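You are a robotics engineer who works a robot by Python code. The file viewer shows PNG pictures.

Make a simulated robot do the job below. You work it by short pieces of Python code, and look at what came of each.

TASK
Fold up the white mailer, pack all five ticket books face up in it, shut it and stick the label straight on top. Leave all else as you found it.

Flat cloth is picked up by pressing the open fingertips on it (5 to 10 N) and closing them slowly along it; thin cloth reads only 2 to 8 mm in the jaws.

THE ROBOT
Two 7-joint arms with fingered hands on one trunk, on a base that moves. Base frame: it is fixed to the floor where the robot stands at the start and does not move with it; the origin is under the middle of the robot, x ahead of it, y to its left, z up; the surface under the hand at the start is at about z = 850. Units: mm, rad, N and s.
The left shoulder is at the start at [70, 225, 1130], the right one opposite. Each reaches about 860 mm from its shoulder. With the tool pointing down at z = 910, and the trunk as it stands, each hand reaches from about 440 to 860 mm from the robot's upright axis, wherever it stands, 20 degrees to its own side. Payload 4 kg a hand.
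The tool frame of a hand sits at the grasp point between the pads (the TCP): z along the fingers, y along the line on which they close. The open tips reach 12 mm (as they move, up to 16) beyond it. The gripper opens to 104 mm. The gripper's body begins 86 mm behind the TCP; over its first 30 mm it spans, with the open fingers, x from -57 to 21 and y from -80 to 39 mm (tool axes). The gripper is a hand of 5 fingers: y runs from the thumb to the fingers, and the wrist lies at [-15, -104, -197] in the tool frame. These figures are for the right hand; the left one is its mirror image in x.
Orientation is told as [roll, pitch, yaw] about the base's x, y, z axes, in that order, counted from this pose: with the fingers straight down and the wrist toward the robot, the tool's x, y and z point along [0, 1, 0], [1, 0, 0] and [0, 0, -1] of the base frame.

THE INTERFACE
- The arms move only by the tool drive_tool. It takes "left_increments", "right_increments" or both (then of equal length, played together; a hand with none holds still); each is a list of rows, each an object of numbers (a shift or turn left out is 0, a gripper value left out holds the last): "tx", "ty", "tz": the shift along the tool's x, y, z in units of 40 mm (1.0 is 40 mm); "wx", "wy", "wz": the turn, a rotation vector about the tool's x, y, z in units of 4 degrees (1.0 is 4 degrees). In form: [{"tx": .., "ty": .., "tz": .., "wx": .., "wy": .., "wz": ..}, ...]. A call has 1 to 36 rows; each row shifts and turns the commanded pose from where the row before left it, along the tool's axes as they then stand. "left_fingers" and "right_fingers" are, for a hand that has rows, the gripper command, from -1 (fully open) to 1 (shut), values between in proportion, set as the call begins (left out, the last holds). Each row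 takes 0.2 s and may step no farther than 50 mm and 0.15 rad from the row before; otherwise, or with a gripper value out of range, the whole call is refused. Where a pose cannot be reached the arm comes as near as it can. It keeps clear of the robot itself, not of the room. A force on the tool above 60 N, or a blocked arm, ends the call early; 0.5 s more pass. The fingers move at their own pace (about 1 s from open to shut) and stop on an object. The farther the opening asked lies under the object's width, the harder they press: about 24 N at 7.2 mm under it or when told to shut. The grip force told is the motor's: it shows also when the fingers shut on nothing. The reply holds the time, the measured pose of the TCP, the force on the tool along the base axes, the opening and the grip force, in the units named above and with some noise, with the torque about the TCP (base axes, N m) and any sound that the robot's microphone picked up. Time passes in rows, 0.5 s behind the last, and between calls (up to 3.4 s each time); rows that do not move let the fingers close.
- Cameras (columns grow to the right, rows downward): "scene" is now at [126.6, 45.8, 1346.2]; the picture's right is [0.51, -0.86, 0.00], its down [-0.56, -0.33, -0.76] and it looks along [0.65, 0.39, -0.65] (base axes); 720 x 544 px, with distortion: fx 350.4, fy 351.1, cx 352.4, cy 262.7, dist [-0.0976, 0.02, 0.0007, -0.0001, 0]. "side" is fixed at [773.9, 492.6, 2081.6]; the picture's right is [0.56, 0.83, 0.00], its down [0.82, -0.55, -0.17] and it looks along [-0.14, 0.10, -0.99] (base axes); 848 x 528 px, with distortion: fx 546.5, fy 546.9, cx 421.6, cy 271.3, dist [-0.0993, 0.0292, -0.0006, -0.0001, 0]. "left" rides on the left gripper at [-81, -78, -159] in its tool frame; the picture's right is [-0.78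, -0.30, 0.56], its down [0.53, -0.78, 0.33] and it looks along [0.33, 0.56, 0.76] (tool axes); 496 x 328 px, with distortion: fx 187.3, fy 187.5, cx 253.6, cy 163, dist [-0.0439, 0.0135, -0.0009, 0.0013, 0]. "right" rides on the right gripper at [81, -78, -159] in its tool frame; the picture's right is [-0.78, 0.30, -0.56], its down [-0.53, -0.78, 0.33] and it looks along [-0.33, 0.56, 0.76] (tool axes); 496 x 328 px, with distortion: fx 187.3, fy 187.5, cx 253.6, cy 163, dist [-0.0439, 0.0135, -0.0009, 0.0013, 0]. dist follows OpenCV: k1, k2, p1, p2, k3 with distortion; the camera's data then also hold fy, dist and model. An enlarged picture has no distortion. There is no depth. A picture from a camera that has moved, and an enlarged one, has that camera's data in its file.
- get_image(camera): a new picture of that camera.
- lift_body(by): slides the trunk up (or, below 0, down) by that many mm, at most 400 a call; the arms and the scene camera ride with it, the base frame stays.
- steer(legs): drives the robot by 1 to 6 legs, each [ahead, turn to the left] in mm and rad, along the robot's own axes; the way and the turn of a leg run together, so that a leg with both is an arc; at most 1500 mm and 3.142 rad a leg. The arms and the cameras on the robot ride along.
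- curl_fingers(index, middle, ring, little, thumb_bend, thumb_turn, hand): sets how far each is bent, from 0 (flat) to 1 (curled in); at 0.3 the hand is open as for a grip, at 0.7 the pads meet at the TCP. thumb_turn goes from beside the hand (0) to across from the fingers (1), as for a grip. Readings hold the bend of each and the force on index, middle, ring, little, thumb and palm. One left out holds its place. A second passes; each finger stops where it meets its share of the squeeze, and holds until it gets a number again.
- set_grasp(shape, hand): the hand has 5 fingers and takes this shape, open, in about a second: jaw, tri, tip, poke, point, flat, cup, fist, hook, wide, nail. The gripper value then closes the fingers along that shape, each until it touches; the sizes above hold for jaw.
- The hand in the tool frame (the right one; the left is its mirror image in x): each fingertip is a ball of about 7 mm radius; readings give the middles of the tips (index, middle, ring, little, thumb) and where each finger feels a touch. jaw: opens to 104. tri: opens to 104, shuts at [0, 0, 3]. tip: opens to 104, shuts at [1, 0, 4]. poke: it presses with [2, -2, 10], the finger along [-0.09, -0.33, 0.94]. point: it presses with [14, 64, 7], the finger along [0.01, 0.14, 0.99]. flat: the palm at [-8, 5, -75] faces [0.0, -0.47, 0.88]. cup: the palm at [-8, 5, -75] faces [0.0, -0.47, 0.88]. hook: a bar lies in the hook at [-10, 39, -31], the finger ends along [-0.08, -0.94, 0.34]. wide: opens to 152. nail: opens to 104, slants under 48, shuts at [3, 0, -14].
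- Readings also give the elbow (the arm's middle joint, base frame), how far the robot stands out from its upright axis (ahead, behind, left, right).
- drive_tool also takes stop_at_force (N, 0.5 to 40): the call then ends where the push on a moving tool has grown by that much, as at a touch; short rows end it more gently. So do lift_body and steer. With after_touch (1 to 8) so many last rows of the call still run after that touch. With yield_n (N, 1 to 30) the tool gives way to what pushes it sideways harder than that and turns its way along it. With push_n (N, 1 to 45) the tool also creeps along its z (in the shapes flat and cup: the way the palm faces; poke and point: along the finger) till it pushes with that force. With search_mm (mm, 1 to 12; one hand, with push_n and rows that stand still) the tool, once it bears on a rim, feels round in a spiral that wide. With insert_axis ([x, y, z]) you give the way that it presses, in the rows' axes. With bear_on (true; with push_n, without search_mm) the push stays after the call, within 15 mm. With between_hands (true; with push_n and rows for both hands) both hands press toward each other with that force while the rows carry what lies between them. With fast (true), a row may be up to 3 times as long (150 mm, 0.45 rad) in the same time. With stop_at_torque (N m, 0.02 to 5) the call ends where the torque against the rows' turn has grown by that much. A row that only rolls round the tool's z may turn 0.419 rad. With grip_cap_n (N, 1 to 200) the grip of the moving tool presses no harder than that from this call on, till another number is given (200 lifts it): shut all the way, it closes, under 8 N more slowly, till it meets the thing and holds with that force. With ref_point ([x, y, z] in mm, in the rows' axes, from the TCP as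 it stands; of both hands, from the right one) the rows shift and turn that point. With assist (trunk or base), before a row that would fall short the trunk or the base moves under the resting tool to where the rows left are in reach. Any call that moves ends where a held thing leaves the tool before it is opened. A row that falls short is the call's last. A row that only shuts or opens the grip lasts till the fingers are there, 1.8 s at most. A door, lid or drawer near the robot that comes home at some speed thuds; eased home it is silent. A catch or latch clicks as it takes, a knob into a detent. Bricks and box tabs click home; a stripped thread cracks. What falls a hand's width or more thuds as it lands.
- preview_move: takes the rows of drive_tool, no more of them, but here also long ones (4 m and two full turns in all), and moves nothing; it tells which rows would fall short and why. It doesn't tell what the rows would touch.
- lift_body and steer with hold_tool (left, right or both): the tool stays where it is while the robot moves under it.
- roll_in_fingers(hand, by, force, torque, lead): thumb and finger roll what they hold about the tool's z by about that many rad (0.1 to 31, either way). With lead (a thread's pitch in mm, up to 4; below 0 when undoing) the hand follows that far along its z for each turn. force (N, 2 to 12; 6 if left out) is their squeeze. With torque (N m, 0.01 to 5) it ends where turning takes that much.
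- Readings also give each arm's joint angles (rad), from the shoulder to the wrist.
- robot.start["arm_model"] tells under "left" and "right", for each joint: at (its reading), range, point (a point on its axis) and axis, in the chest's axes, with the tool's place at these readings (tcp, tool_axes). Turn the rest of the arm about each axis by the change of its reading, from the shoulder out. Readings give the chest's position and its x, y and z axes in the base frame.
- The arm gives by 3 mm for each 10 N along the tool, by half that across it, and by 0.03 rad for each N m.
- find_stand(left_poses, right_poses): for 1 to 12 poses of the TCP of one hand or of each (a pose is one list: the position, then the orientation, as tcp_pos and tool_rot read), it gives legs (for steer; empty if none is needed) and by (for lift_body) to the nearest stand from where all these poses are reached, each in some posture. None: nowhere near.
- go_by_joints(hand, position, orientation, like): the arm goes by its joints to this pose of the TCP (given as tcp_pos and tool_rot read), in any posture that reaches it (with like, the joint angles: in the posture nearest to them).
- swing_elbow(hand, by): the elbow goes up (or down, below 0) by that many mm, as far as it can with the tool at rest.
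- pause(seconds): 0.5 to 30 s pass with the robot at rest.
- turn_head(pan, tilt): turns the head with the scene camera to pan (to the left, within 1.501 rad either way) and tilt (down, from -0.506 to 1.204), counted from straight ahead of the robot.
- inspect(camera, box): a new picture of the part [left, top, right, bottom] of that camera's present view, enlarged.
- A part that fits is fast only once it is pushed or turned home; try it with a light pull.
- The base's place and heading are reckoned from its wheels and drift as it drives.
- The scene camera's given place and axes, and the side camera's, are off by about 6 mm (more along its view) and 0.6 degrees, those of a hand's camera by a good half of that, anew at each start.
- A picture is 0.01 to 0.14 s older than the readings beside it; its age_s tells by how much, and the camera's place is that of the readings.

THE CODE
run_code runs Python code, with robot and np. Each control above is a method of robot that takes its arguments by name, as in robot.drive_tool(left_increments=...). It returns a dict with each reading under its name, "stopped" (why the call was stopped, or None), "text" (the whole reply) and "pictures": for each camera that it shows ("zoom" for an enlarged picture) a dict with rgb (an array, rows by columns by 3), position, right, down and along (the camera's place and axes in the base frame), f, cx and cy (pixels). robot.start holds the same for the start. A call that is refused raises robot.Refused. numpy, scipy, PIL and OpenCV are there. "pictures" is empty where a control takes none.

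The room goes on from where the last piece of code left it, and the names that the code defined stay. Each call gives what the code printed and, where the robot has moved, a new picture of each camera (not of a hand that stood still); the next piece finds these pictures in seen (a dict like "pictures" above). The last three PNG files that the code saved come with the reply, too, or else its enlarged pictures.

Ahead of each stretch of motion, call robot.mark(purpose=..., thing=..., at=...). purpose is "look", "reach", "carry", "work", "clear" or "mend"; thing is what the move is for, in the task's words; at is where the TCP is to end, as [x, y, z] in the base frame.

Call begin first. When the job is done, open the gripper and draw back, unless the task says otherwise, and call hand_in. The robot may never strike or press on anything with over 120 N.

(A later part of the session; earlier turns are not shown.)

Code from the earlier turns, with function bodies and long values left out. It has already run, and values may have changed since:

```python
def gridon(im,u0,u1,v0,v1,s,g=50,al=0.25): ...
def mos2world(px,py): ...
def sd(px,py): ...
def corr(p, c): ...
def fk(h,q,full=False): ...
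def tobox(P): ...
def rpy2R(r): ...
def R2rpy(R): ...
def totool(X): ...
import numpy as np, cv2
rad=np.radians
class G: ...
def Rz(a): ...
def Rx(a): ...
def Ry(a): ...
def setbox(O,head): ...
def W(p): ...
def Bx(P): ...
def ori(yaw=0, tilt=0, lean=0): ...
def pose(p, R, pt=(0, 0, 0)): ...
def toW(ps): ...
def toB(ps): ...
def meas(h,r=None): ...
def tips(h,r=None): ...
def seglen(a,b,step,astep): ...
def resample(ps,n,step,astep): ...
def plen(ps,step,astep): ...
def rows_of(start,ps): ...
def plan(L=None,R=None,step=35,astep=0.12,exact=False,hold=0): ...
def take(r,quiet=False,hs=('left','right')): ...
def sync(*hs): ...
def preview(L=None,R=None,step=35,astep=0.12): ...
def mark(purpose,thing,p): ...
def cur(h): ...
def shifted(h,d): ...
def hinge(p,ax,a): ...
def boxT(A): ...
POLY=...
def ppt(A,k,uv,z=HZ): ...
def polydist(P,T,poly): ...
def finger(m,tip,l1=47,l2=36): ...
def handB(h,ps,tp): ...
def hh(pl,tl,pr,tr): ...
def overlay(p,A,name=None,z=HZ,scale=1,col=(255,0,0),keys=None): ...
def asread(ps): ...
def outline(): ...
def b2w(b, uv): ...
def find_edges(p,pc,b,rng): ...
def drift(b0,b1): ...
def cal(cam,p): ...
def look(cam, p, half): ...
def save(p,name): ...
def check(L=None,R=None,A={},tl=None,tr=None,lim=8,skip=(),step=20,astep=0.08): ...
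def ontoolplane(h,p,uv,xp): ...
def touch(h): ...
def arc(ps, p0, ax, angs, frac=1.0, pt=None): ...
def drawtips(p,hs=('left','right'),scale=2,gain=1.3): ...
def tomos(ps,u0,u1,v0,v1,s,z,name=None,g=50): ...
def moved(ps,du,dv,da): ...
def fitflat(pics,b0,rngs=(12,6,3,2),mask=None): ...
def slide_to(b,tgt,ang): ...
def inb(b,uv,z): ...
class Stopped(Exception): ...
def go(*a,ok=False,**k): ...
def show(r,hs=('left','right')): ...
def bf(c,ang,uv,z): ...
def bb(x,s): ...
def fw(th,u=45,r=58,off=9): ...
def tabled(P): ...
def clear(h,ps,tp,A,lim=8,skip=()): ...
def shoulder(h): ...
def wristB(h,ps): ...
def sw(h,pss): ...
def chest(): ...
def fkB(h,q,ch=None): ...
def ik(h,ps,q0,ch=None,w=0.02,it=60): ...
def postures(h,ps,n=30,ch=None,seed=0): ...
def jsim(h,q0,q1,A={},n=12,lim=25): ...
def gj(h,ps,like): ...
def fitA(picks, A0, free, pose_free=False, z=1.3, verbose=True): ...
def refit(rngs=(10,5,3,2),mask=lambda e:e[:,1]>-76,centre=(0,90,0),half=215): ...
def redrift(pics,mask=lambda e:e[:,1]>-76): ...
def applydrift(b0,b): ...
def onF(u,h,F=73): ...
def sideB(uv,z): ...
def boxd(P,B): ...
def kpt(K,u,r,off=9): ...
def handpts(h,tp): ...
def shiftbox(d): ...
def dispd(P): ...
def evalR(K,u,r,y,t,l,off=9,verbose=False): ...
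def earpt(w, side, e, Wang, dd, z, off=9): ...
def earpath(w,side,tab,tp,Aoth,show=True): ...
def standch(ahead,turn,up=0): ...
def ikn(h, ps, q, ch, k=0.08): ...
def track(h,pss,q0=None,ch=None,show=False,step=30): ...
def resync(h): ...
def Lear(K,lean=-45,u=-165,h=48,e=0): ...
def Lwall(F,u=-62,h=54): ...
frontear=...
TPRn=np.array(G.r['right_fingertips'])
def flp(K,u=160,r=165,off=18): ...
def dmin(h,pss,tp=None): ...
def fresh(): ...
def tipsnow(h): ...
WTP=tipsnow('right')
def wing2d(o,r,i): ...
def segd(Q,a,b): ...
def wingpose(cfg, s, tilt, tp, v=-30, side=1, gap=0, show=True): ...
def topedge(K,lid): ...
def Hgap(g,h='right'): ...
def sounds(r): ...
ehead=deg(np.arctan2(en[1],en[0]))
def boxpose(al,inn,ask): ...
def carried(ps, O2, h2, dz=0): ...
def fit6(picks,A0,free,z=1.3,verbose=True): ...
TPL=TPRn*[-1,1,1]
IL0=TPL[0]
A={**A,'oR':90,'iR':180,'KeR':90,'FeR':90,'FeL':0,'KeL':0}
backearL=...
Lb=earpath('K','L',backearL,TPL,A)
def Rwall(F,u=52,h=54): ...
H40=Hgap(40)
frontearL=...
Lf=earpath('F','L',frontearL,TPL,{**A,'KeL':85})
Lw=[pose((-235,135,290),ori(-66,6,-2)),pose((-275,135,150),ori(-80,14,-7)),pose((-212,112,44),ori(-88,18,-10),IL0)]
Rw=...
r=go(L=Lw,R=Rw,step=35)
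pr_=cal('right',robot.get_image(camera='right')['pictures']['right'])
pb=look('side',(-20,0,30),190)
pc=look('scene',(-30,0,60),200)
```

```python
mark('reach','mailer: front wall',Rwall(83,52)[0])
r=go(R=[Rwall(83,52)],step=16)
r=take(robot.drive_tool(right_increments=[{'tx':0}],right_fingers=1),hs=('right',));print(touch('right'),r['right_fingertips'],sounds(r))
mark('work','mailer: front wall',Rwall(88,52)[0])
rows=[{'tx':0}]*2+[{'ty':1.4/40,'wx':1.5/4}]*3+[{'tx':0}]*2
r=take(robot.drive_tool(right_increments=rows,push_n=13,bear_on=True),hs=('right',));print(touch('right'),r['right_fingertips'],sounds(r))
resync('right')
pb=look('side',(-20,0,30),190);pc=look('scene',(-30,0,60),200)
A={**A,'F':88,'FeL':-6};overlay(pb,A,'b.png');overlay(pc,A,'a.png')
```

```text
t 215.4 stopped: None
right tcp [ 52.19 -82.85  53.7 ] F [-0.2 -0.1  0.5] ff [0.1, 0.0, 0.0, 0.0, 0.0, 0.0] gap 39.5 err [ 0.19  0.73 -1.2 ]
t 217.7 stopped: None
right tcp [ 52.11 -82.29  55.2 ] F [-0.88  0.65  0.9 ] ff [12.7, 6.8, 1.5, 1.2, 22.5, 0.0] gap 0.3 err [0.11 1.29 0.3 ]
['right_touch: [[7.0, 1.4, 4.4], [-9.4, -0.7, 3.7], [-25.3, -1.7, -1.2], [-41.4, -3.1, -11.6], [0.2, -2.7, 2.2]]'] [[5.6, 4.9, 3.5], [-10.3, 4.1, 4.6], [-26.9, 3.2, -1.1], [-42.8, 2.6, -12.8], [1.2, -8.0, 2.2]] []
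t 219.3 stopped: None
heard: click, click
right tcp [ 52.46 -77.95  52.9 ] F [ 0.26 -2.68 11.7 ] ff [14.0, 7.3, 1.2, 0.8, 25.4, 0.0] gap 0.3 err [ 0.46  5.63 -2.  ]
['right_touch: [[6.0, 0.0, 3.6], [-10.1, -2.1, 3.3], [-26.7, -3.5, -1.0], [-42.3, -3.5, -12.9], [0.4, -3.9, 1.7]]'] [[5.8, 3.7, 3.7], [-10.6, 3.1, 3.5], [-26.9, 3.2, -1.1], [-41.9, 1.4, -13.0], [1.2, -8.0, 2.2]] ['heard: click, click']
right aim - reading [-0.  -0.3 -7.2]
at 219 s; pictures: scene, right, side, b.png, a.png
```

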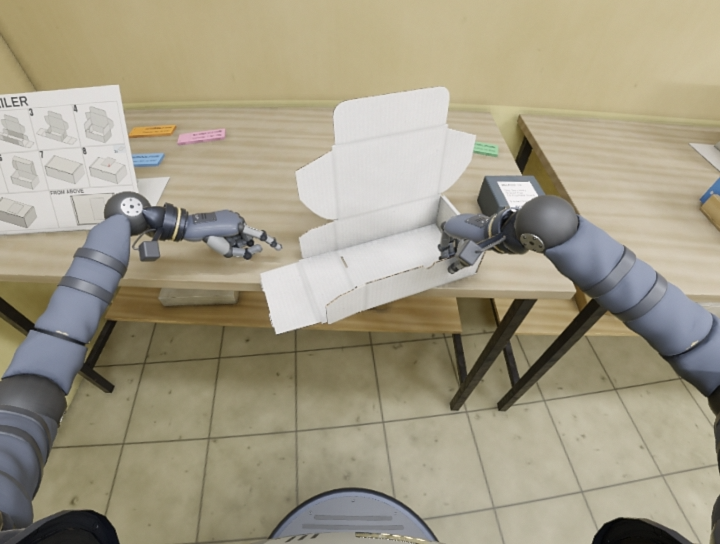

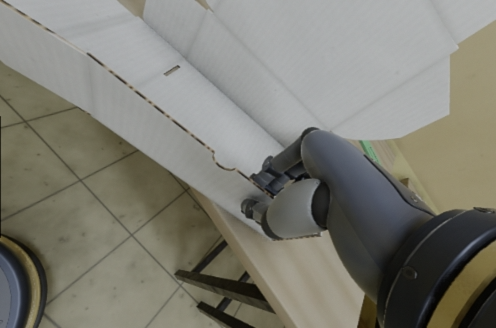

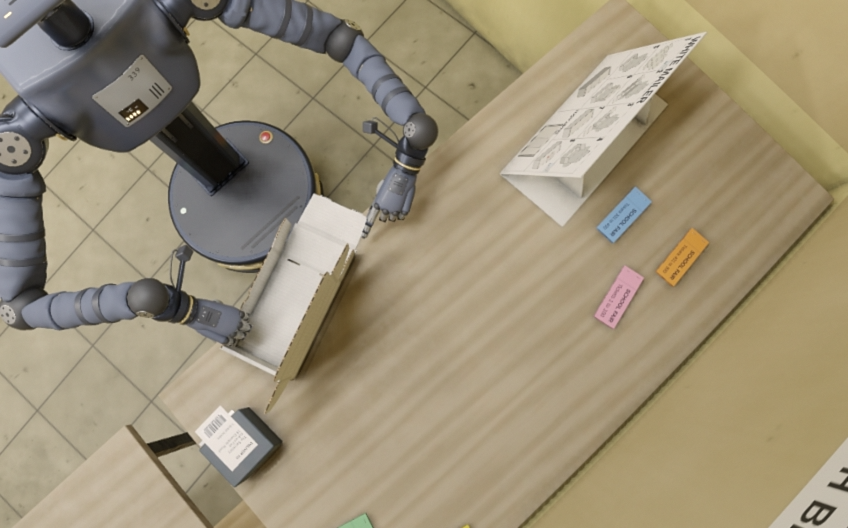

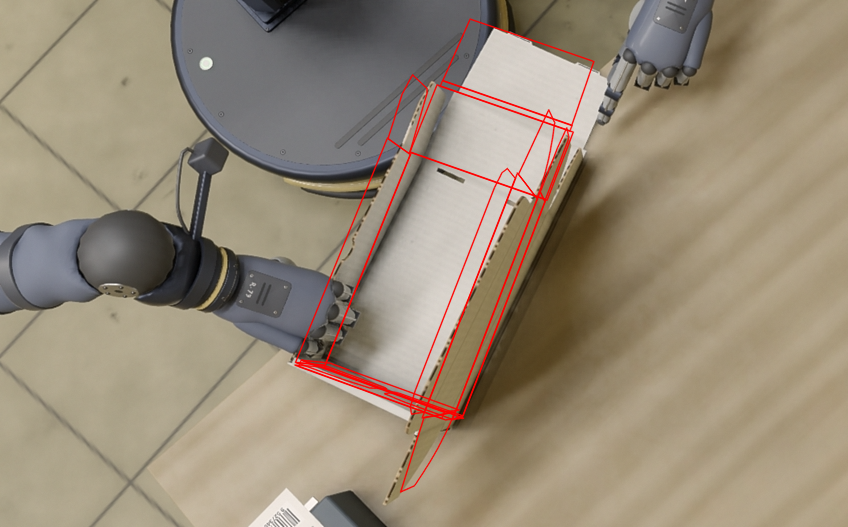

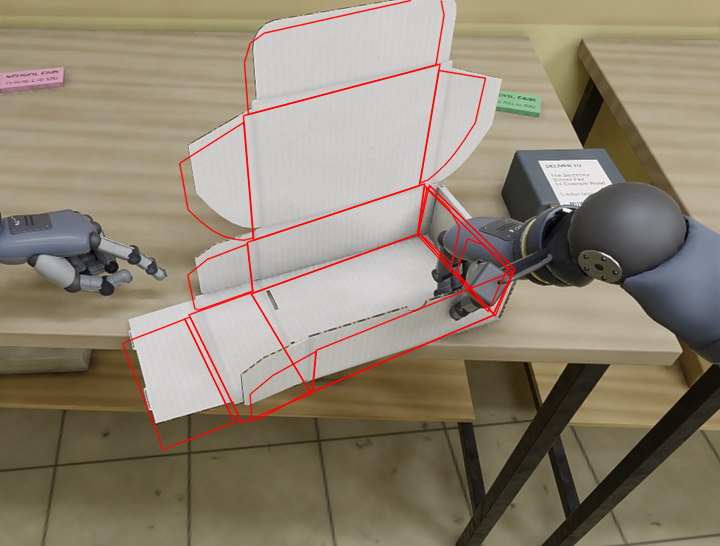

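```python
picks=[(pb,'iL',(-279.8,-72),(494,28)),(pb,'iL',(-279.8,72),(612,79)),(pb,'base',(-114.6,-41),(450,175)),(pb,'K',(118.3,77),(455,426)),(pb,'flR',(177.7,275.5),(385,503)),(pb,'oR',(199,-78.6),(289,364)),(pc,'base',(-114.6,41),(271,300)),(pc,'iL',(-279.8,72),(129,319)),(pc,'iL',(-279.8,-72),(155,423)),(pc,'KeL',(-191,136.7),(195,258)),(pc,'flL',(-177.7,275.5),(189,144)),(pc,'flR',(177.7,275.5),(502,79)),(pc,'FeL',(-191,-136.7),(241,371))]
A1,d=fit6(picks,A,['K','lid','F','FeL']);shiftbox(d);A=A1
overlay(pb,A,'b.png');overlay(pc,A,'a.png')
print(cur('right')[0],tips('left')[0],Bx(G.edge),G.head-ehead)
TPL=np.array(G.r['left_fingertips']);IL0=TPL[0]
Lb=earpath('K','L',backearL,TPL,A);Lf=earpath('F','L',frontearL,TPL,{**A,'KeL':85},show=False)
print([hh(ps,TPL,cur('right'),G.r['right_fingertips']) for ps in Lb[-2:]])
Lmid=[Lb[7],Lb[6],Lb[5],Lb[4],pose((-180,0,44),ori(-86,16,0),IL0),pose((-212,-70,44),ori(-96,21,3),IL0),pose((-208,-104,40),ori(-98,24,8),IL0)]
preview(L=Lb+Lmid+Lf)
```

```text
{'K': 86.6, 'lid': -1.4, 'F': 95.3, 'FeL': -9.4} du dv yaw dz rx ry [ 7.2  5.2 -4.7  0.9 -0.   0.5] res [1.7 1.5 1.4 1.9 2.7 1.2 0.5 2.6 0.5 1.  0.8 0.7 0. ]
[ 51.97 -79.46  45.68] [-229.29   88.39   44.05] [[-512.85  151.29    0.  ]
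 [ 222.97 -165.62    0.  ]] 23.301138534640202
-10 [-177.   99.   36.] 37 [549] {('index2', 'KeL'): -0.4, ('index1', 'KeL'): 4.3} 389
8 [-178.   79.   36.] 35 [518] {('index2', 'KeL'): 1.7, ('index1', 'KeL'): 6.7} 385
25 [-175.   62.   37.] 35 [484] {('index2', 'KeL'): 2.9} 378
45 [-165.   44.   38.] 36 [442] {('index2', 'KeL'): 3.6} 365
70 [-146.   29.   40.] 36 [403] {('index2', 'KeL'): 4.2} 344
95 [-122.   25.   42.] 36 [385] {('index2', 'KeL'): 4.8} 320
120 [-98.  29.  44.] 38 [384] {('index2', 'KeL'): 5.1} 297
140 [-82.  39.  45.] 40 [399] {('index2', 'KeL'): 5.0} 282
152 [-74.  48.  45.] 41 [412] {('index2', 'KeL'): 4.9} 276
163 [-68.  57.  45.] 42 [426] {('index2', 'KeL'): 4.6} 273
[(55.8, 'cam', 'cam'), (46.4, 'cam', 'cam')]
29 rows: every row is in reach
left fingertips at the last pose, as now bent (base frame): [[429.0, 328.0, 903.0], [423.0, 404.0, 956.0], [436.0, 413.0, 961.0], [448.0, 417.0, 965.0], [413.0, 357.0, 928.0]]
at 219 s; pictures: scene, side, b.png, a.png
```

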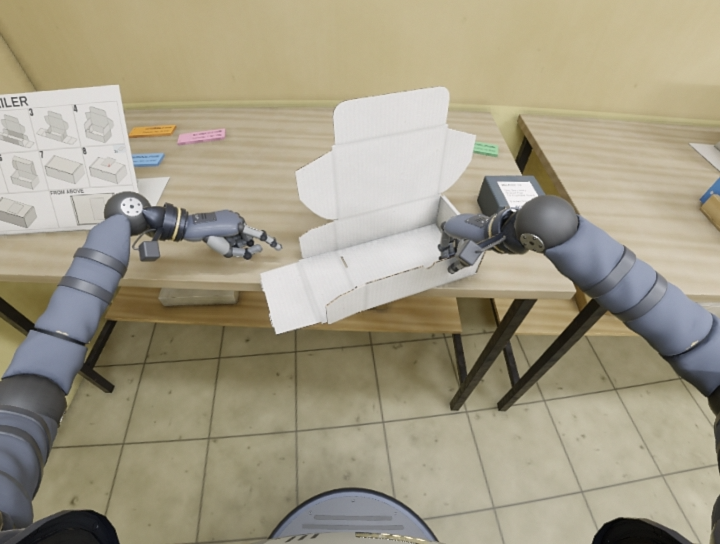

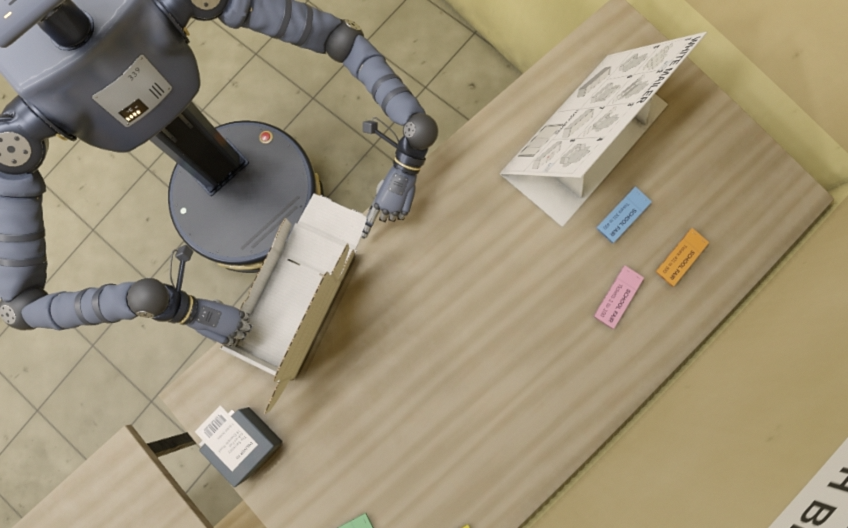

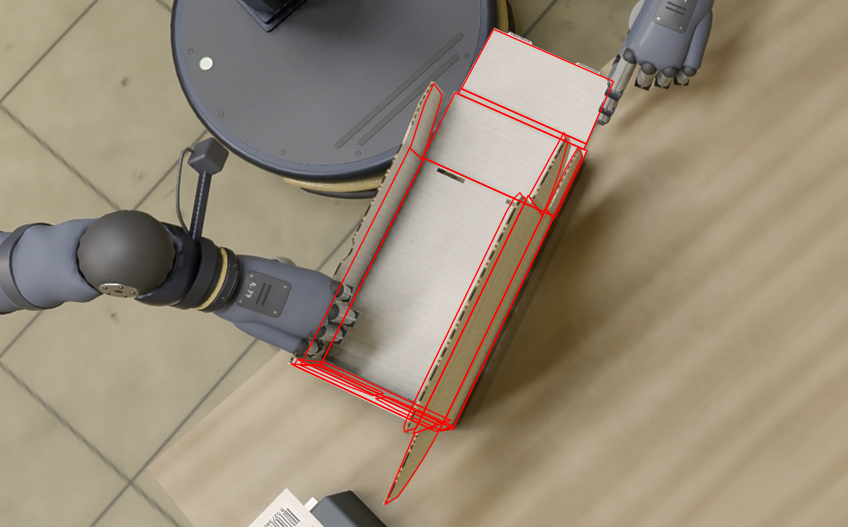

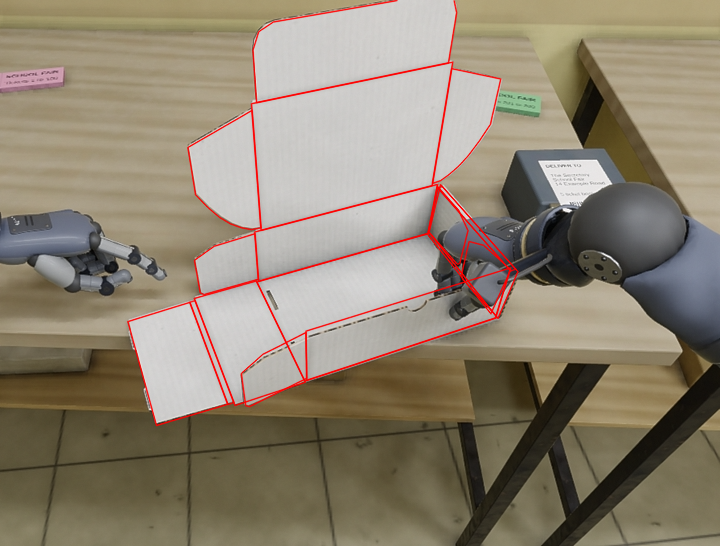

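```python
mark('work','mailer: front wall',cur('right')[0]+[0,-2,7])
rows=[{'ty':-0.8/40,'wz':-1.6/4}]*3+[{'tx':0}]*2
r=take(robot.drive_tool(right_increments=rows,push_n=13,bear_on=True),hs=('right',));print(touch('right'),r['right_moment'],sounds(r))
resync('right')
pb=look('side',(-20,0,30),190);pc=look('scene',(-30,0,60),200)
A={**A,'F':88,'FeL':-6};overlay(pb,A,'b.png');overlay(pc,A,'a.png')
```

```text
t 220.8 stopped: None
right tcp [ 50.97 -79.2   52.2 ] F [ 0.04  0.45 13.2 ] ff [17.0, 6.9, 1.2, 0.0, 24.1, 0.1] gap 0.3 err [-1.    0.26  6.52]
['right_touch: [[6.9, 1.6, 3.9], [-10.0, -2.1, 3.2], [-26.8, -4.1, -1.2], -, [-0.2, -3.3, 2.9]]'] [0.02, -0.01, -0.02] []
right aim - reading [ 0.9 -2.5 -7.2]
at 221 s; pictures: scene, right, side, b.png, a.png
```

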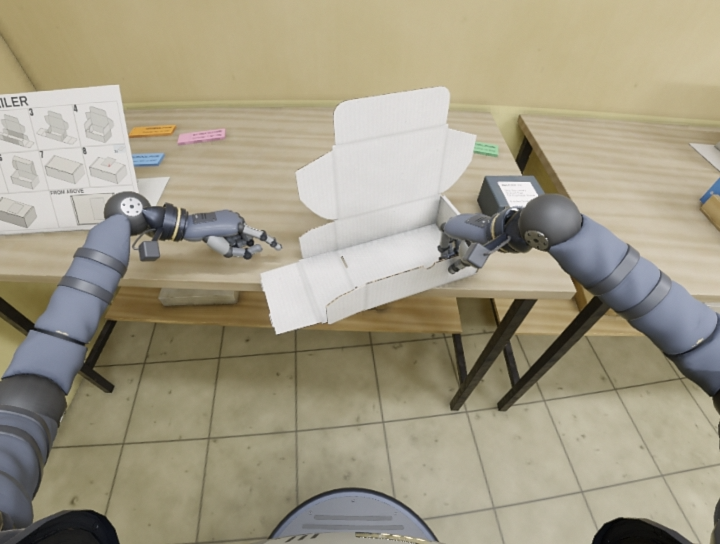

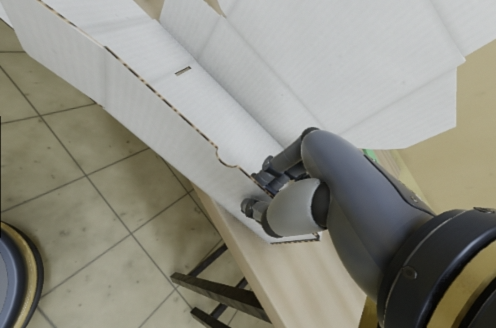

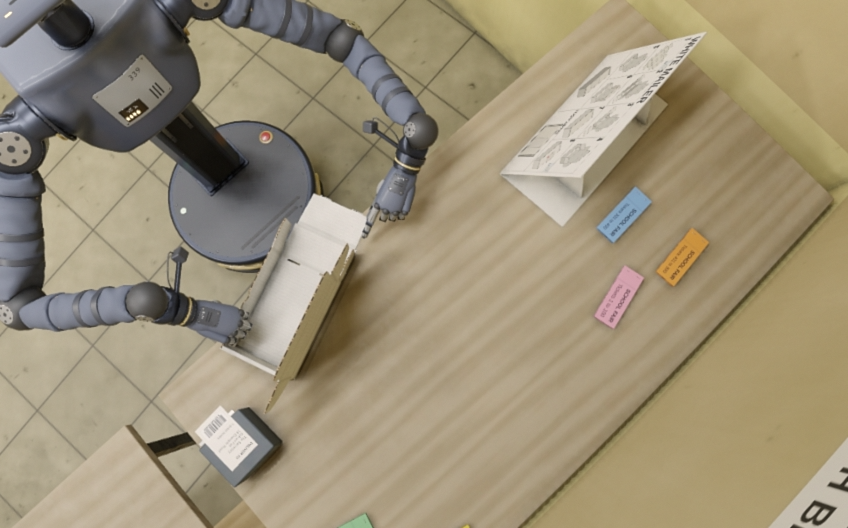

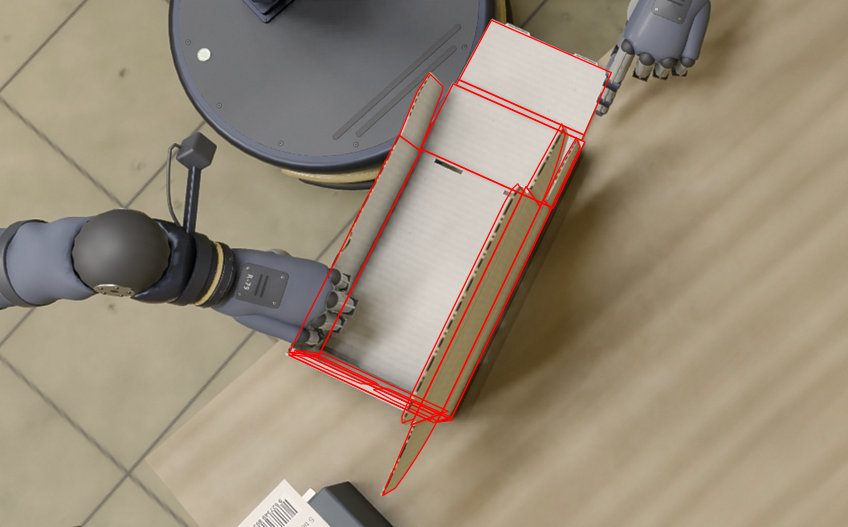

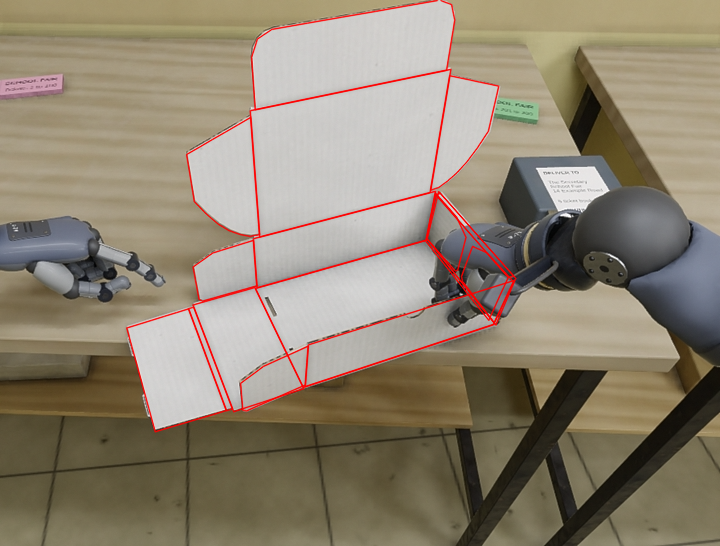

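```python
resync('left')
mark('work','mailer: left back ear',Lb[-1][0])
r=go(L=[pose((-205,102,40),ori(-88,18,-10),IL0)]+Lb,step=20);print(tips('left')[0],touch('left'),r['right_ft_force'],sounds(r))
pb=look('side',(-60,20,30),150);pc=look('scene',(-60,20,60),160)
overlay(pb,{**A,'KeL':163},'b.png');overlay(pc,{**A,'KeL':163},'a.png')
```

```text
left aim - reading [ 1.3  1.  -1. ]
t 224.8 stopped: None
left tcp [-113.1     8.58   41.5 ] F [-0.86 -0.06  0.  ] ff [0.8, 0.0, 0.0, 0.1, 0.0, 0.1] gap 96.2 err [-1.17 -1.82  1.27]
[-69.42  55.23  46.72] ['left_touch: [[-11.1, 68.4, 5.4], -, -, -, -]'] [2.1, 0.3, 13.5] []
at 225 s; pictures: scene, left, side, b.png, a.png
```

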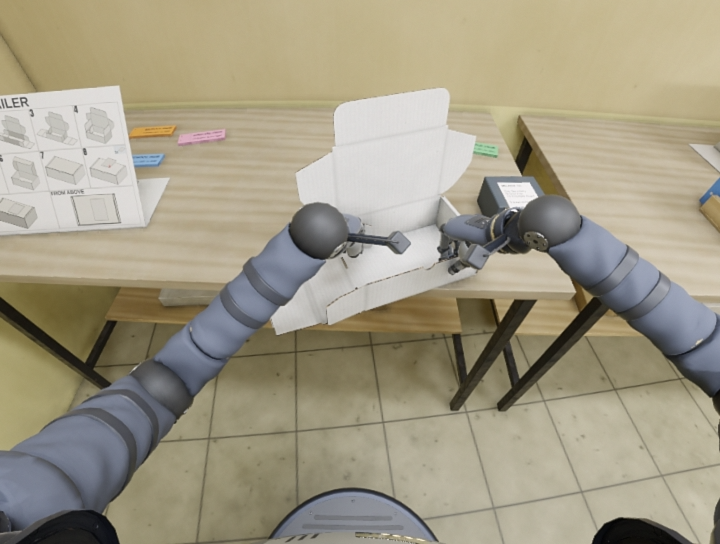

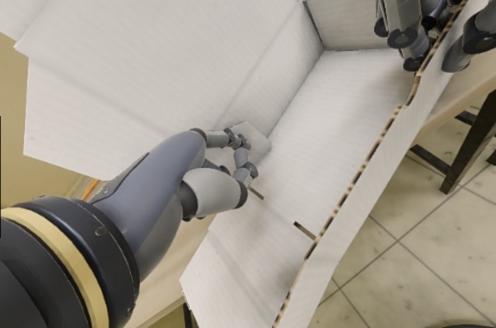

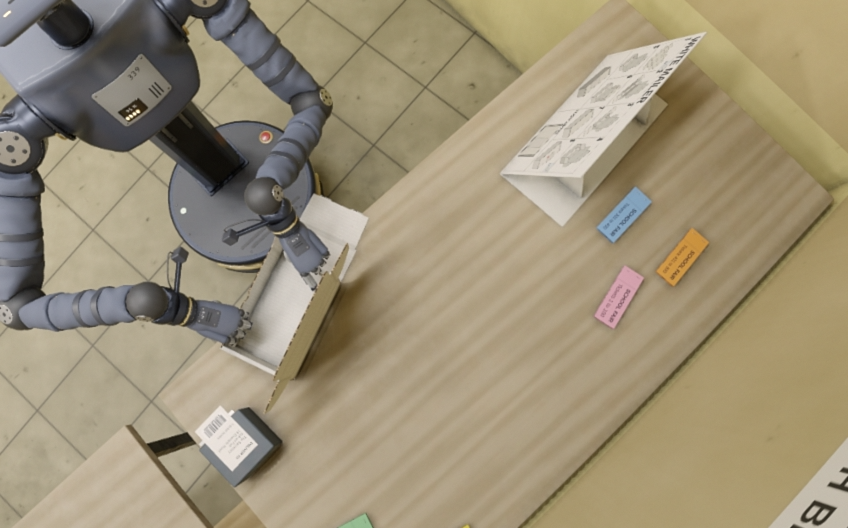

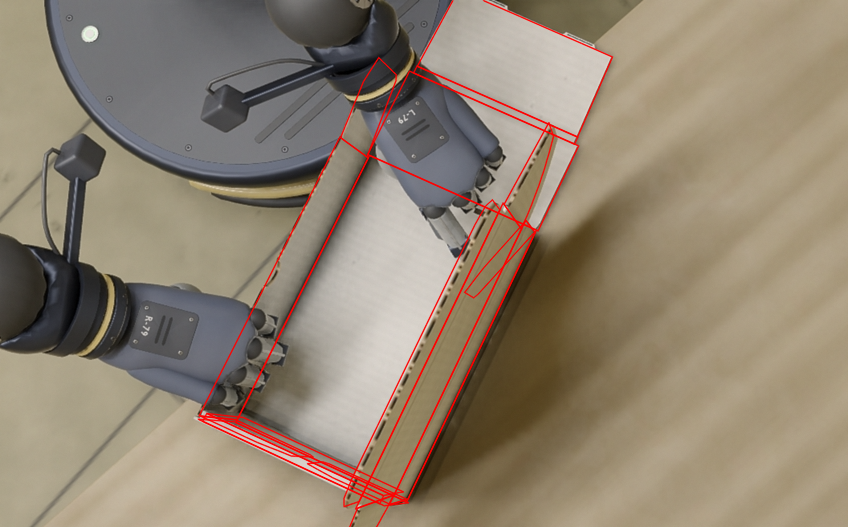

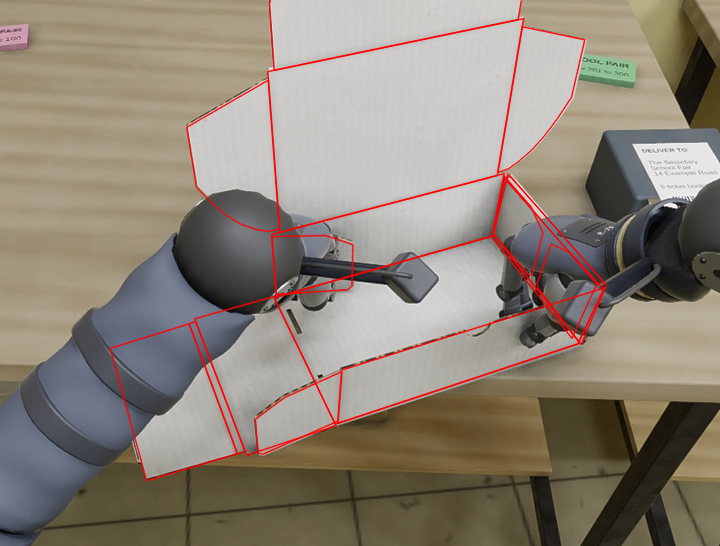

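```python
TPL=np.array(G.r['left_fingertips']);IL0=TPL[0]
Lf=earpath('F','L',frontearL,TPL,{**A,'KeL':85},show=False)
Lmid=[Lb[7],Lb[6],Lb[5],pose((-150,14,42),ori(-74,13,0),IL0),pose((-188,-20,44),ori(-86,17,0),IL0),pose((-214,-68,44),ori(-96,21,3),IL0),pose((-208,-104,40),ori(-98,24,8),IL0)]
check(L=Lmid,A=A,lim=12,skip=('KeL',))
mark('reach','mailer: left front ear',Lmid[-1][0])
r=go(L=Lmid,step=34)
mark('work','mailer: left front ear',Lf[-1][0])
r=go(L=Lf,step=20);print(tips('left')[0],touch('left'),r['right_ft_force'],sounds(r))
pb=look('side',(-60,0,30),150);pc=look('scene',(-60,0,60),160)
overlay(pb,{**A,'KeL':85,'FeL':165},'b.png');overlay(pc,{**A,'KeL':85,'FeL':165},'a.png')
```

```text
17 hands (67.2, 'cam', 'cam', 0) []
t 227.6 stopped: None
left tcp [-263.7   -82.04   15.4 ] F [0.11 0.75 0.1 ] ff [0.1, 0.1, 0.0, 0.1, 0.1, 0.1] gap 96.2 err [-0.24  0.71 -0.44]
t 230.1 stopped: None
left tcp [-130.09  -32.65   49.1 ] F [-0.14  0.91 -0.5 ] ff [0.9, 0.0, 0.0, 0.0, 0.0, 0.0] gap 0.2 err [-1.08  1.96 -0.13]
[-69.35 -56.48  53.77] ['left_touch: [[-19.0, 70.1, -0.5], -, -, -, -]'] [0.2, -0.2, 13.0] []
at 230 s; pictures: scene, left, side, b.png, a.png
```

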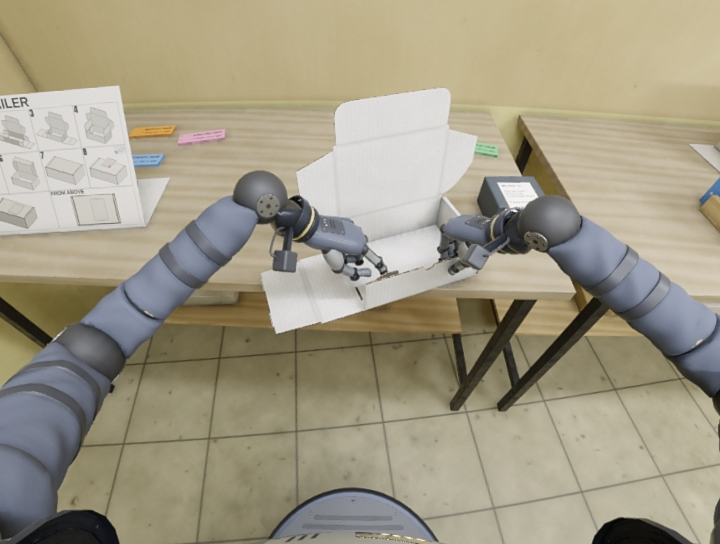

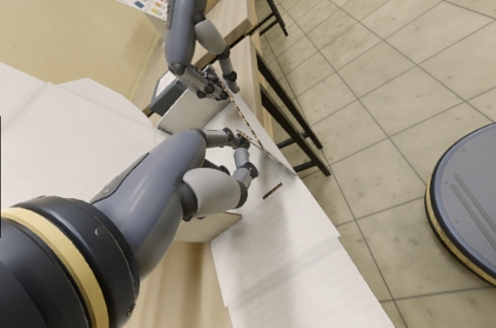

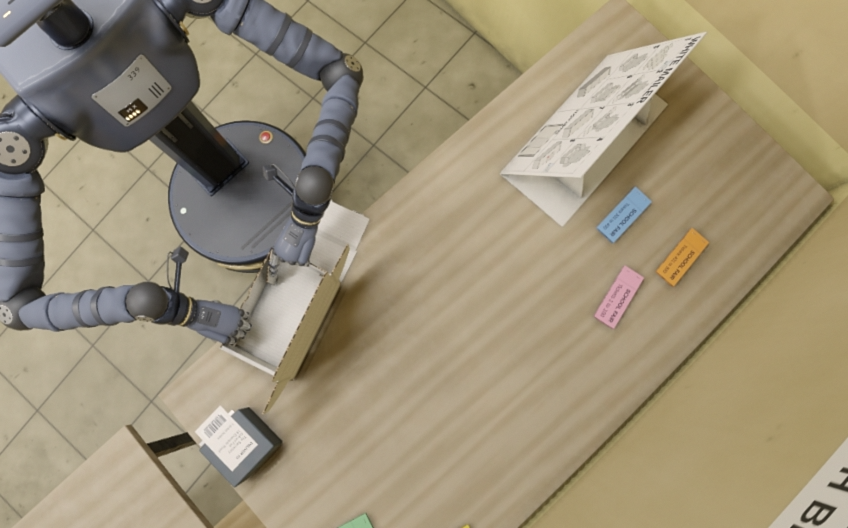

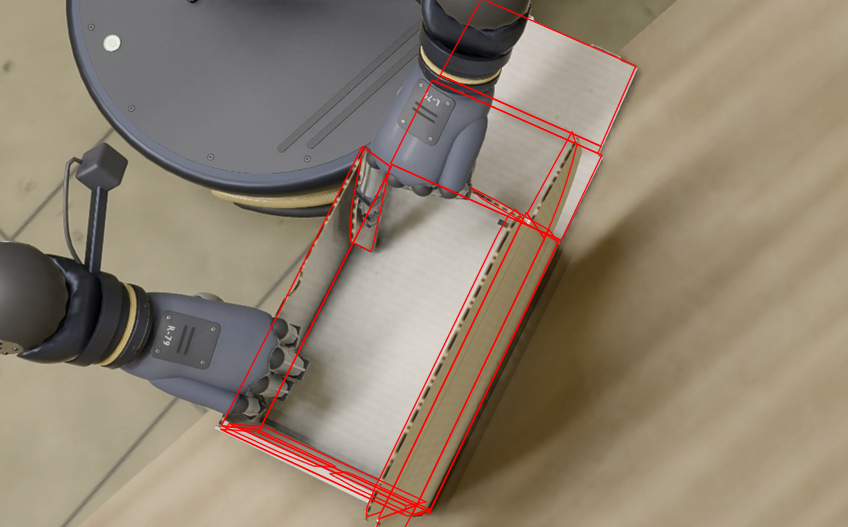

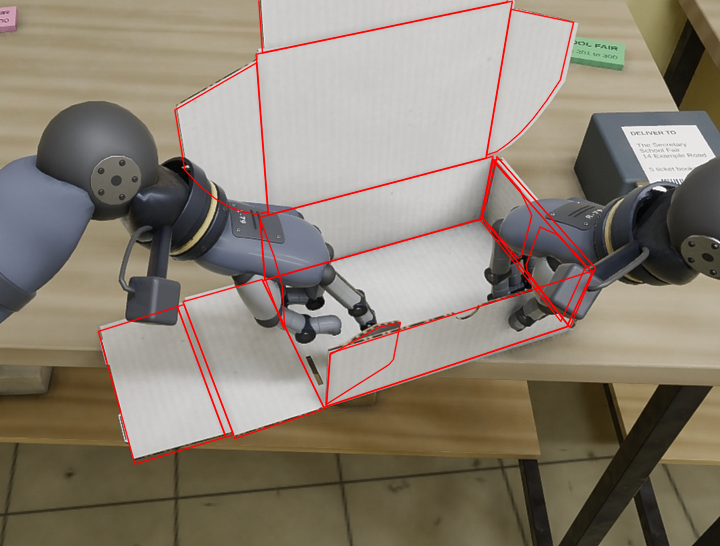

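```python
A={**A,'KeL':86,'FeL':87}
WTL=WTP*[-1,1,1];H80L=Hgap(81,'left')
V=-34
way=[Lf[7],Lf[6],Lf[5],pose((-160,-22,52),ori(-90,16,0),IL0),pose((-235,-30,66),ori(-90,30,0),IL0),pose((-300,-40,34),ori(-90,45,0),IL0),pose((-308,V,-14),ori(-90,51,0),WTL[1])]
check(L=way,A=A,lim=12,skip=('FeL',))
LW1=[wingpose(c,s,t,WTL,v=V,side=-1,gap=g,show=False) for c,s,t,g in [((0,0,0),44,52,6),((8,3,3),46,50,0),((20,8,7),48,46,0),((32,12,11),50,40,0),((46,13,11),52,34,0)]]
LW2=[wingpose(c,s,t,H80L,v=v,side=-1,show=False) for c,s,t,v in [((58,12,10),54,36,V),((75,11,10),55,28,V),((90,10,9),55,22,-30),((91,25,22),55,16,-25),((91,45,36),54,10,-18),((91,72,26),53,6,-12),((91,88,26),52,3,-8)]]
pre=pose((-290,V,-24),ori(-90,52,0),WTL[1])
for ps in [way[-1],pre]+LW1[:2]: print(clear('left',ps,WTL,A,lim=45,skip=tuple(POLY)))
print([hh(ps,H80L,cur('right'),G.r['right_fingertips']) for ps in LW2[-4:]],[clear('left',ps,H80L,A,lim=20,skip=('oL','iL','rL','FeL','KeL')) for ps in LW2[-4:]])
preview(L=way+[pre]+LW1+LW2)
```

```text
17 hands (106.7, 'indexT', 'index1', 0) []
{}
{}
{('littleT', 'table'): 36.3, ('little3', 'table'): 37.5, ('little2', 'table'): 39.8, ('ringT', 'table'): 44.8}
{('littleT', 'table'): 41.4, ('little3', 'table'): 42.9}
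[(101.4, 'indexT', 'palm'), (86.5, 'index2', 'palm'), (85.8, 'index1', 'palm'), (90.3, 'index1', 'palm')] [{}, {}, {}, {}]
23 rows: every row is in reach
left fingertips at the last pose, as now bent (base frame): [[465.0, 320.0, 923.0], [445.0, 395.0, 975.0], [457.0, 406.0, 981.0], [468.0, 412.0, 985.0], [443.0, 347.0, 947.0]]
at 230 s; pictures: scene, side
```

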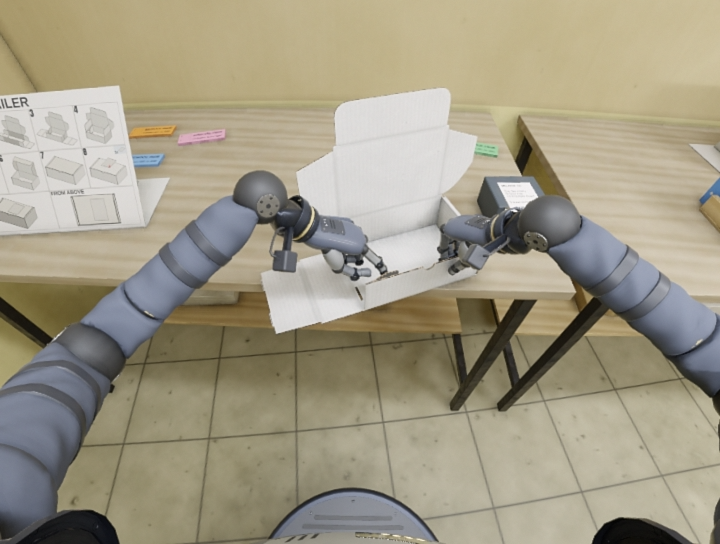

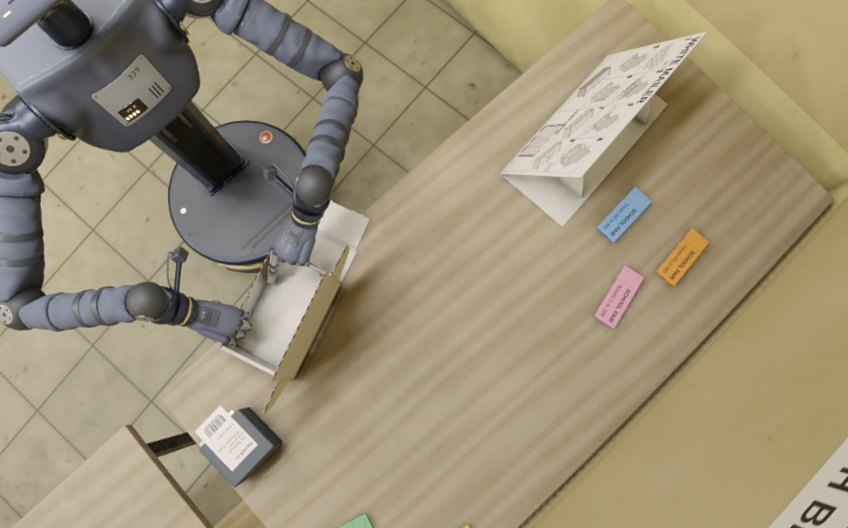

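```python
mark('reach','mailer: left side wall',way[-1][0])
r=go(L=way,step=36)
r=take(robot.set_grasp(shape='wide',hand='left'),hs=('left',));print(r['left_fingertips'],sounds(r))
mark('work','mailer: left side wall',LW1[-1][0])
r=go(L=[pre]+LW1,step=20)
print(tips('left').round(),touch('left'),r['right_ft_force'],sounds(r))
A2={**A,'oL':46,'iL':24}
pb=look('side',(-100,10,40),170);pa=look('scene',(-100,10,40),170)
overlay(pb,A2,'b.png');overlay(pa,A2,'a.png')
```

```text
t 232.6 stopped: None
left tcp [-349.51  -44.69  -87.2 ] F [0.92 0.72 0.4 ] ff [0.1, 0.1, 0.0, 0.0, 0.0, 0.0] gap 0.2 err [ 0.21  0.94 -1.4 ]
t 233.5 stopped: None
left tcp [-349.23  -44.62  -86.8 ] F [0.21 0.34 0.3 ] ff [0.0, 0.0, 0.1, 0.1, 0.0, 0.0] gap 126.7 err [ 0.48  1.   -1.  ]
[[-5.7, 81.8, -14.4], [11.8, 78.9, -11.6], [28.3, 73.5, -10.2], [46.0, 69.2, -27.8], [-4.5, -79.5, -11.5]] []
t 236.2 stopped: None
left tcp [-267.76  -45.51   52.4 ] F [-0.58  0.01  0.4 ] ff [0.0, 0.9, 0.1, 0.0, 0.1, 0.0] gap 152.0 err [-2.34  0.12 -0.28]
[[-208.  -52.  110.]
 [-205.  -35.  110.]
 [-209.  -17.  113.]
 [-224.   -0.  128.]
 [-345.  -45.   19.]] ['left_touch: [-, [11.0, 94.8, -29.5], -, -, -]'] [-2.4, 0.2, 13.3] []
at 236 s; pictures: scene, left, side, b.png, a.png
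```

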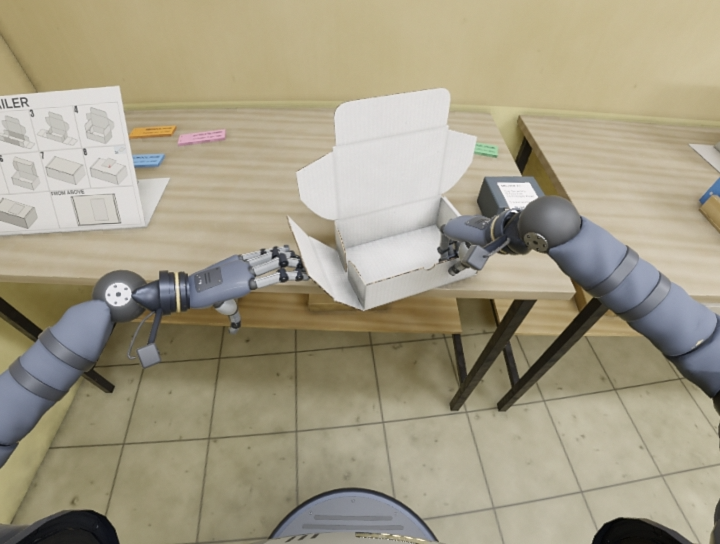

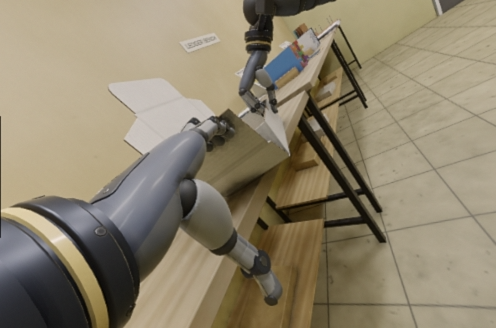

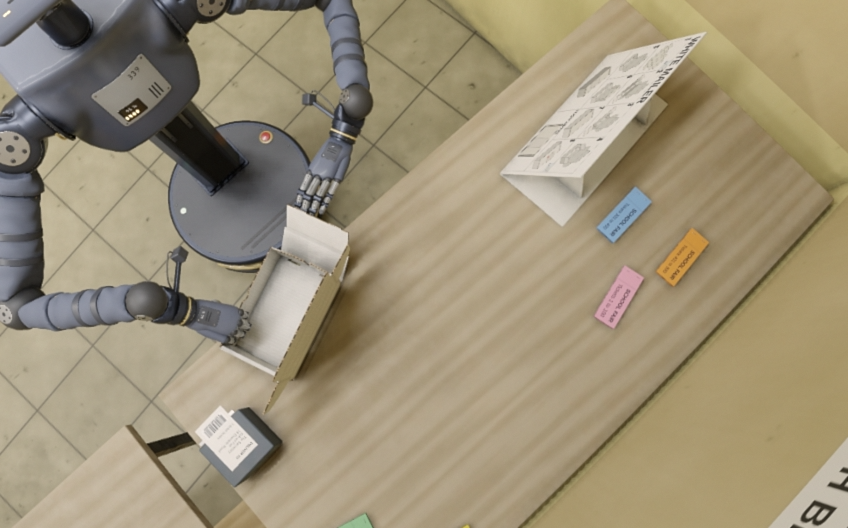

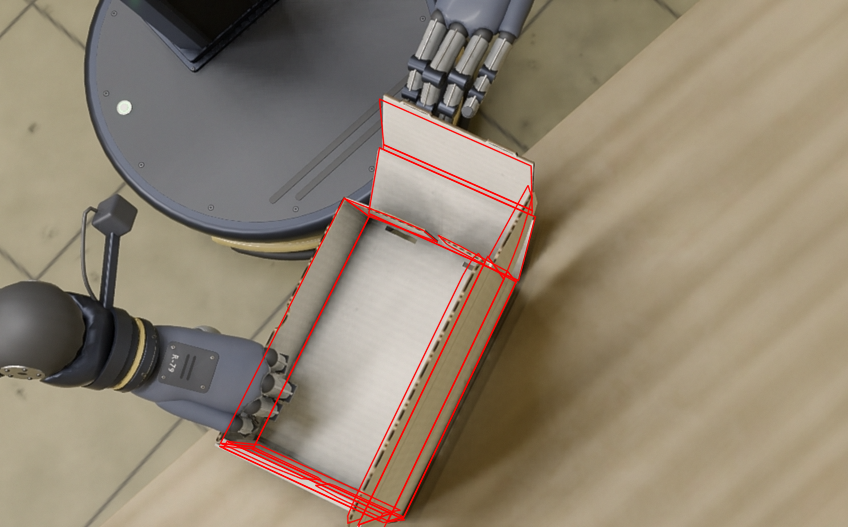

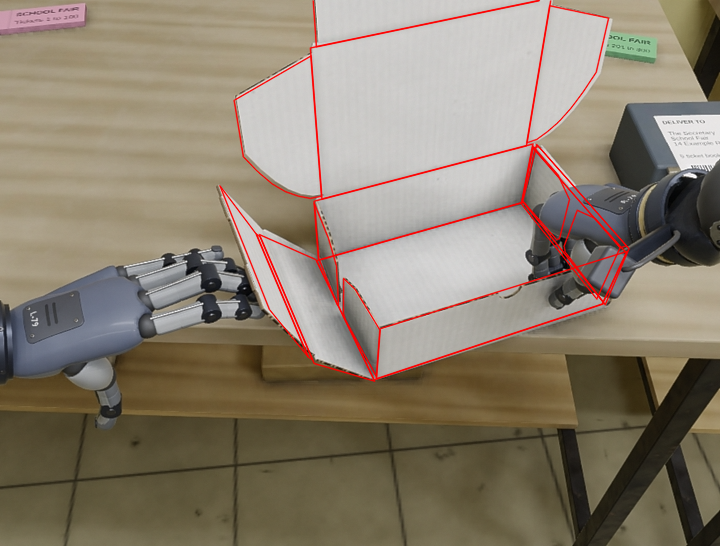

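```python
mark('work','mailer: left side wall',LW2[-1][0])
r=go(L=LW2[:6],lf=-0.05,step=20)
print(tips('left').round()[:2],touch('left'),r['right_ft_force'],sounds(r))
A2={**A,'oL':91,'iL':98,'KeL':90,'FeL':90}
pb=look('side',(-60,10,40),150);pa=look('scene',(-60,10,40),150)
overlay(pb,A2,'b.png');overlay(pa,A2,'a.png')
pr_=cal('right',robot.get_image(camera='right')['pictures']['right']);overlay(pr_,A2,'c.png',scale=2)
```

```text
t 238.7 stopped: None
left tcp [-106.83  -23.43   80.9 ] F [-0.68 -0.52  2.1 ] ff [0.0, 2.0, 0.1, 0.0, 0.1, 0.1] gap 81.0 err [ 0.24 -0.93 -1.01]
[[-58. -29.  82.]
 [-59. -13.  82.]] ['left_touch: [-, [9.3, 48.1, 11.9], -, -, -]'] [-1.6, 0.7, 11.9] []
at 239 s; pictures: scene, left, side, b.png, a.png, c.png
```

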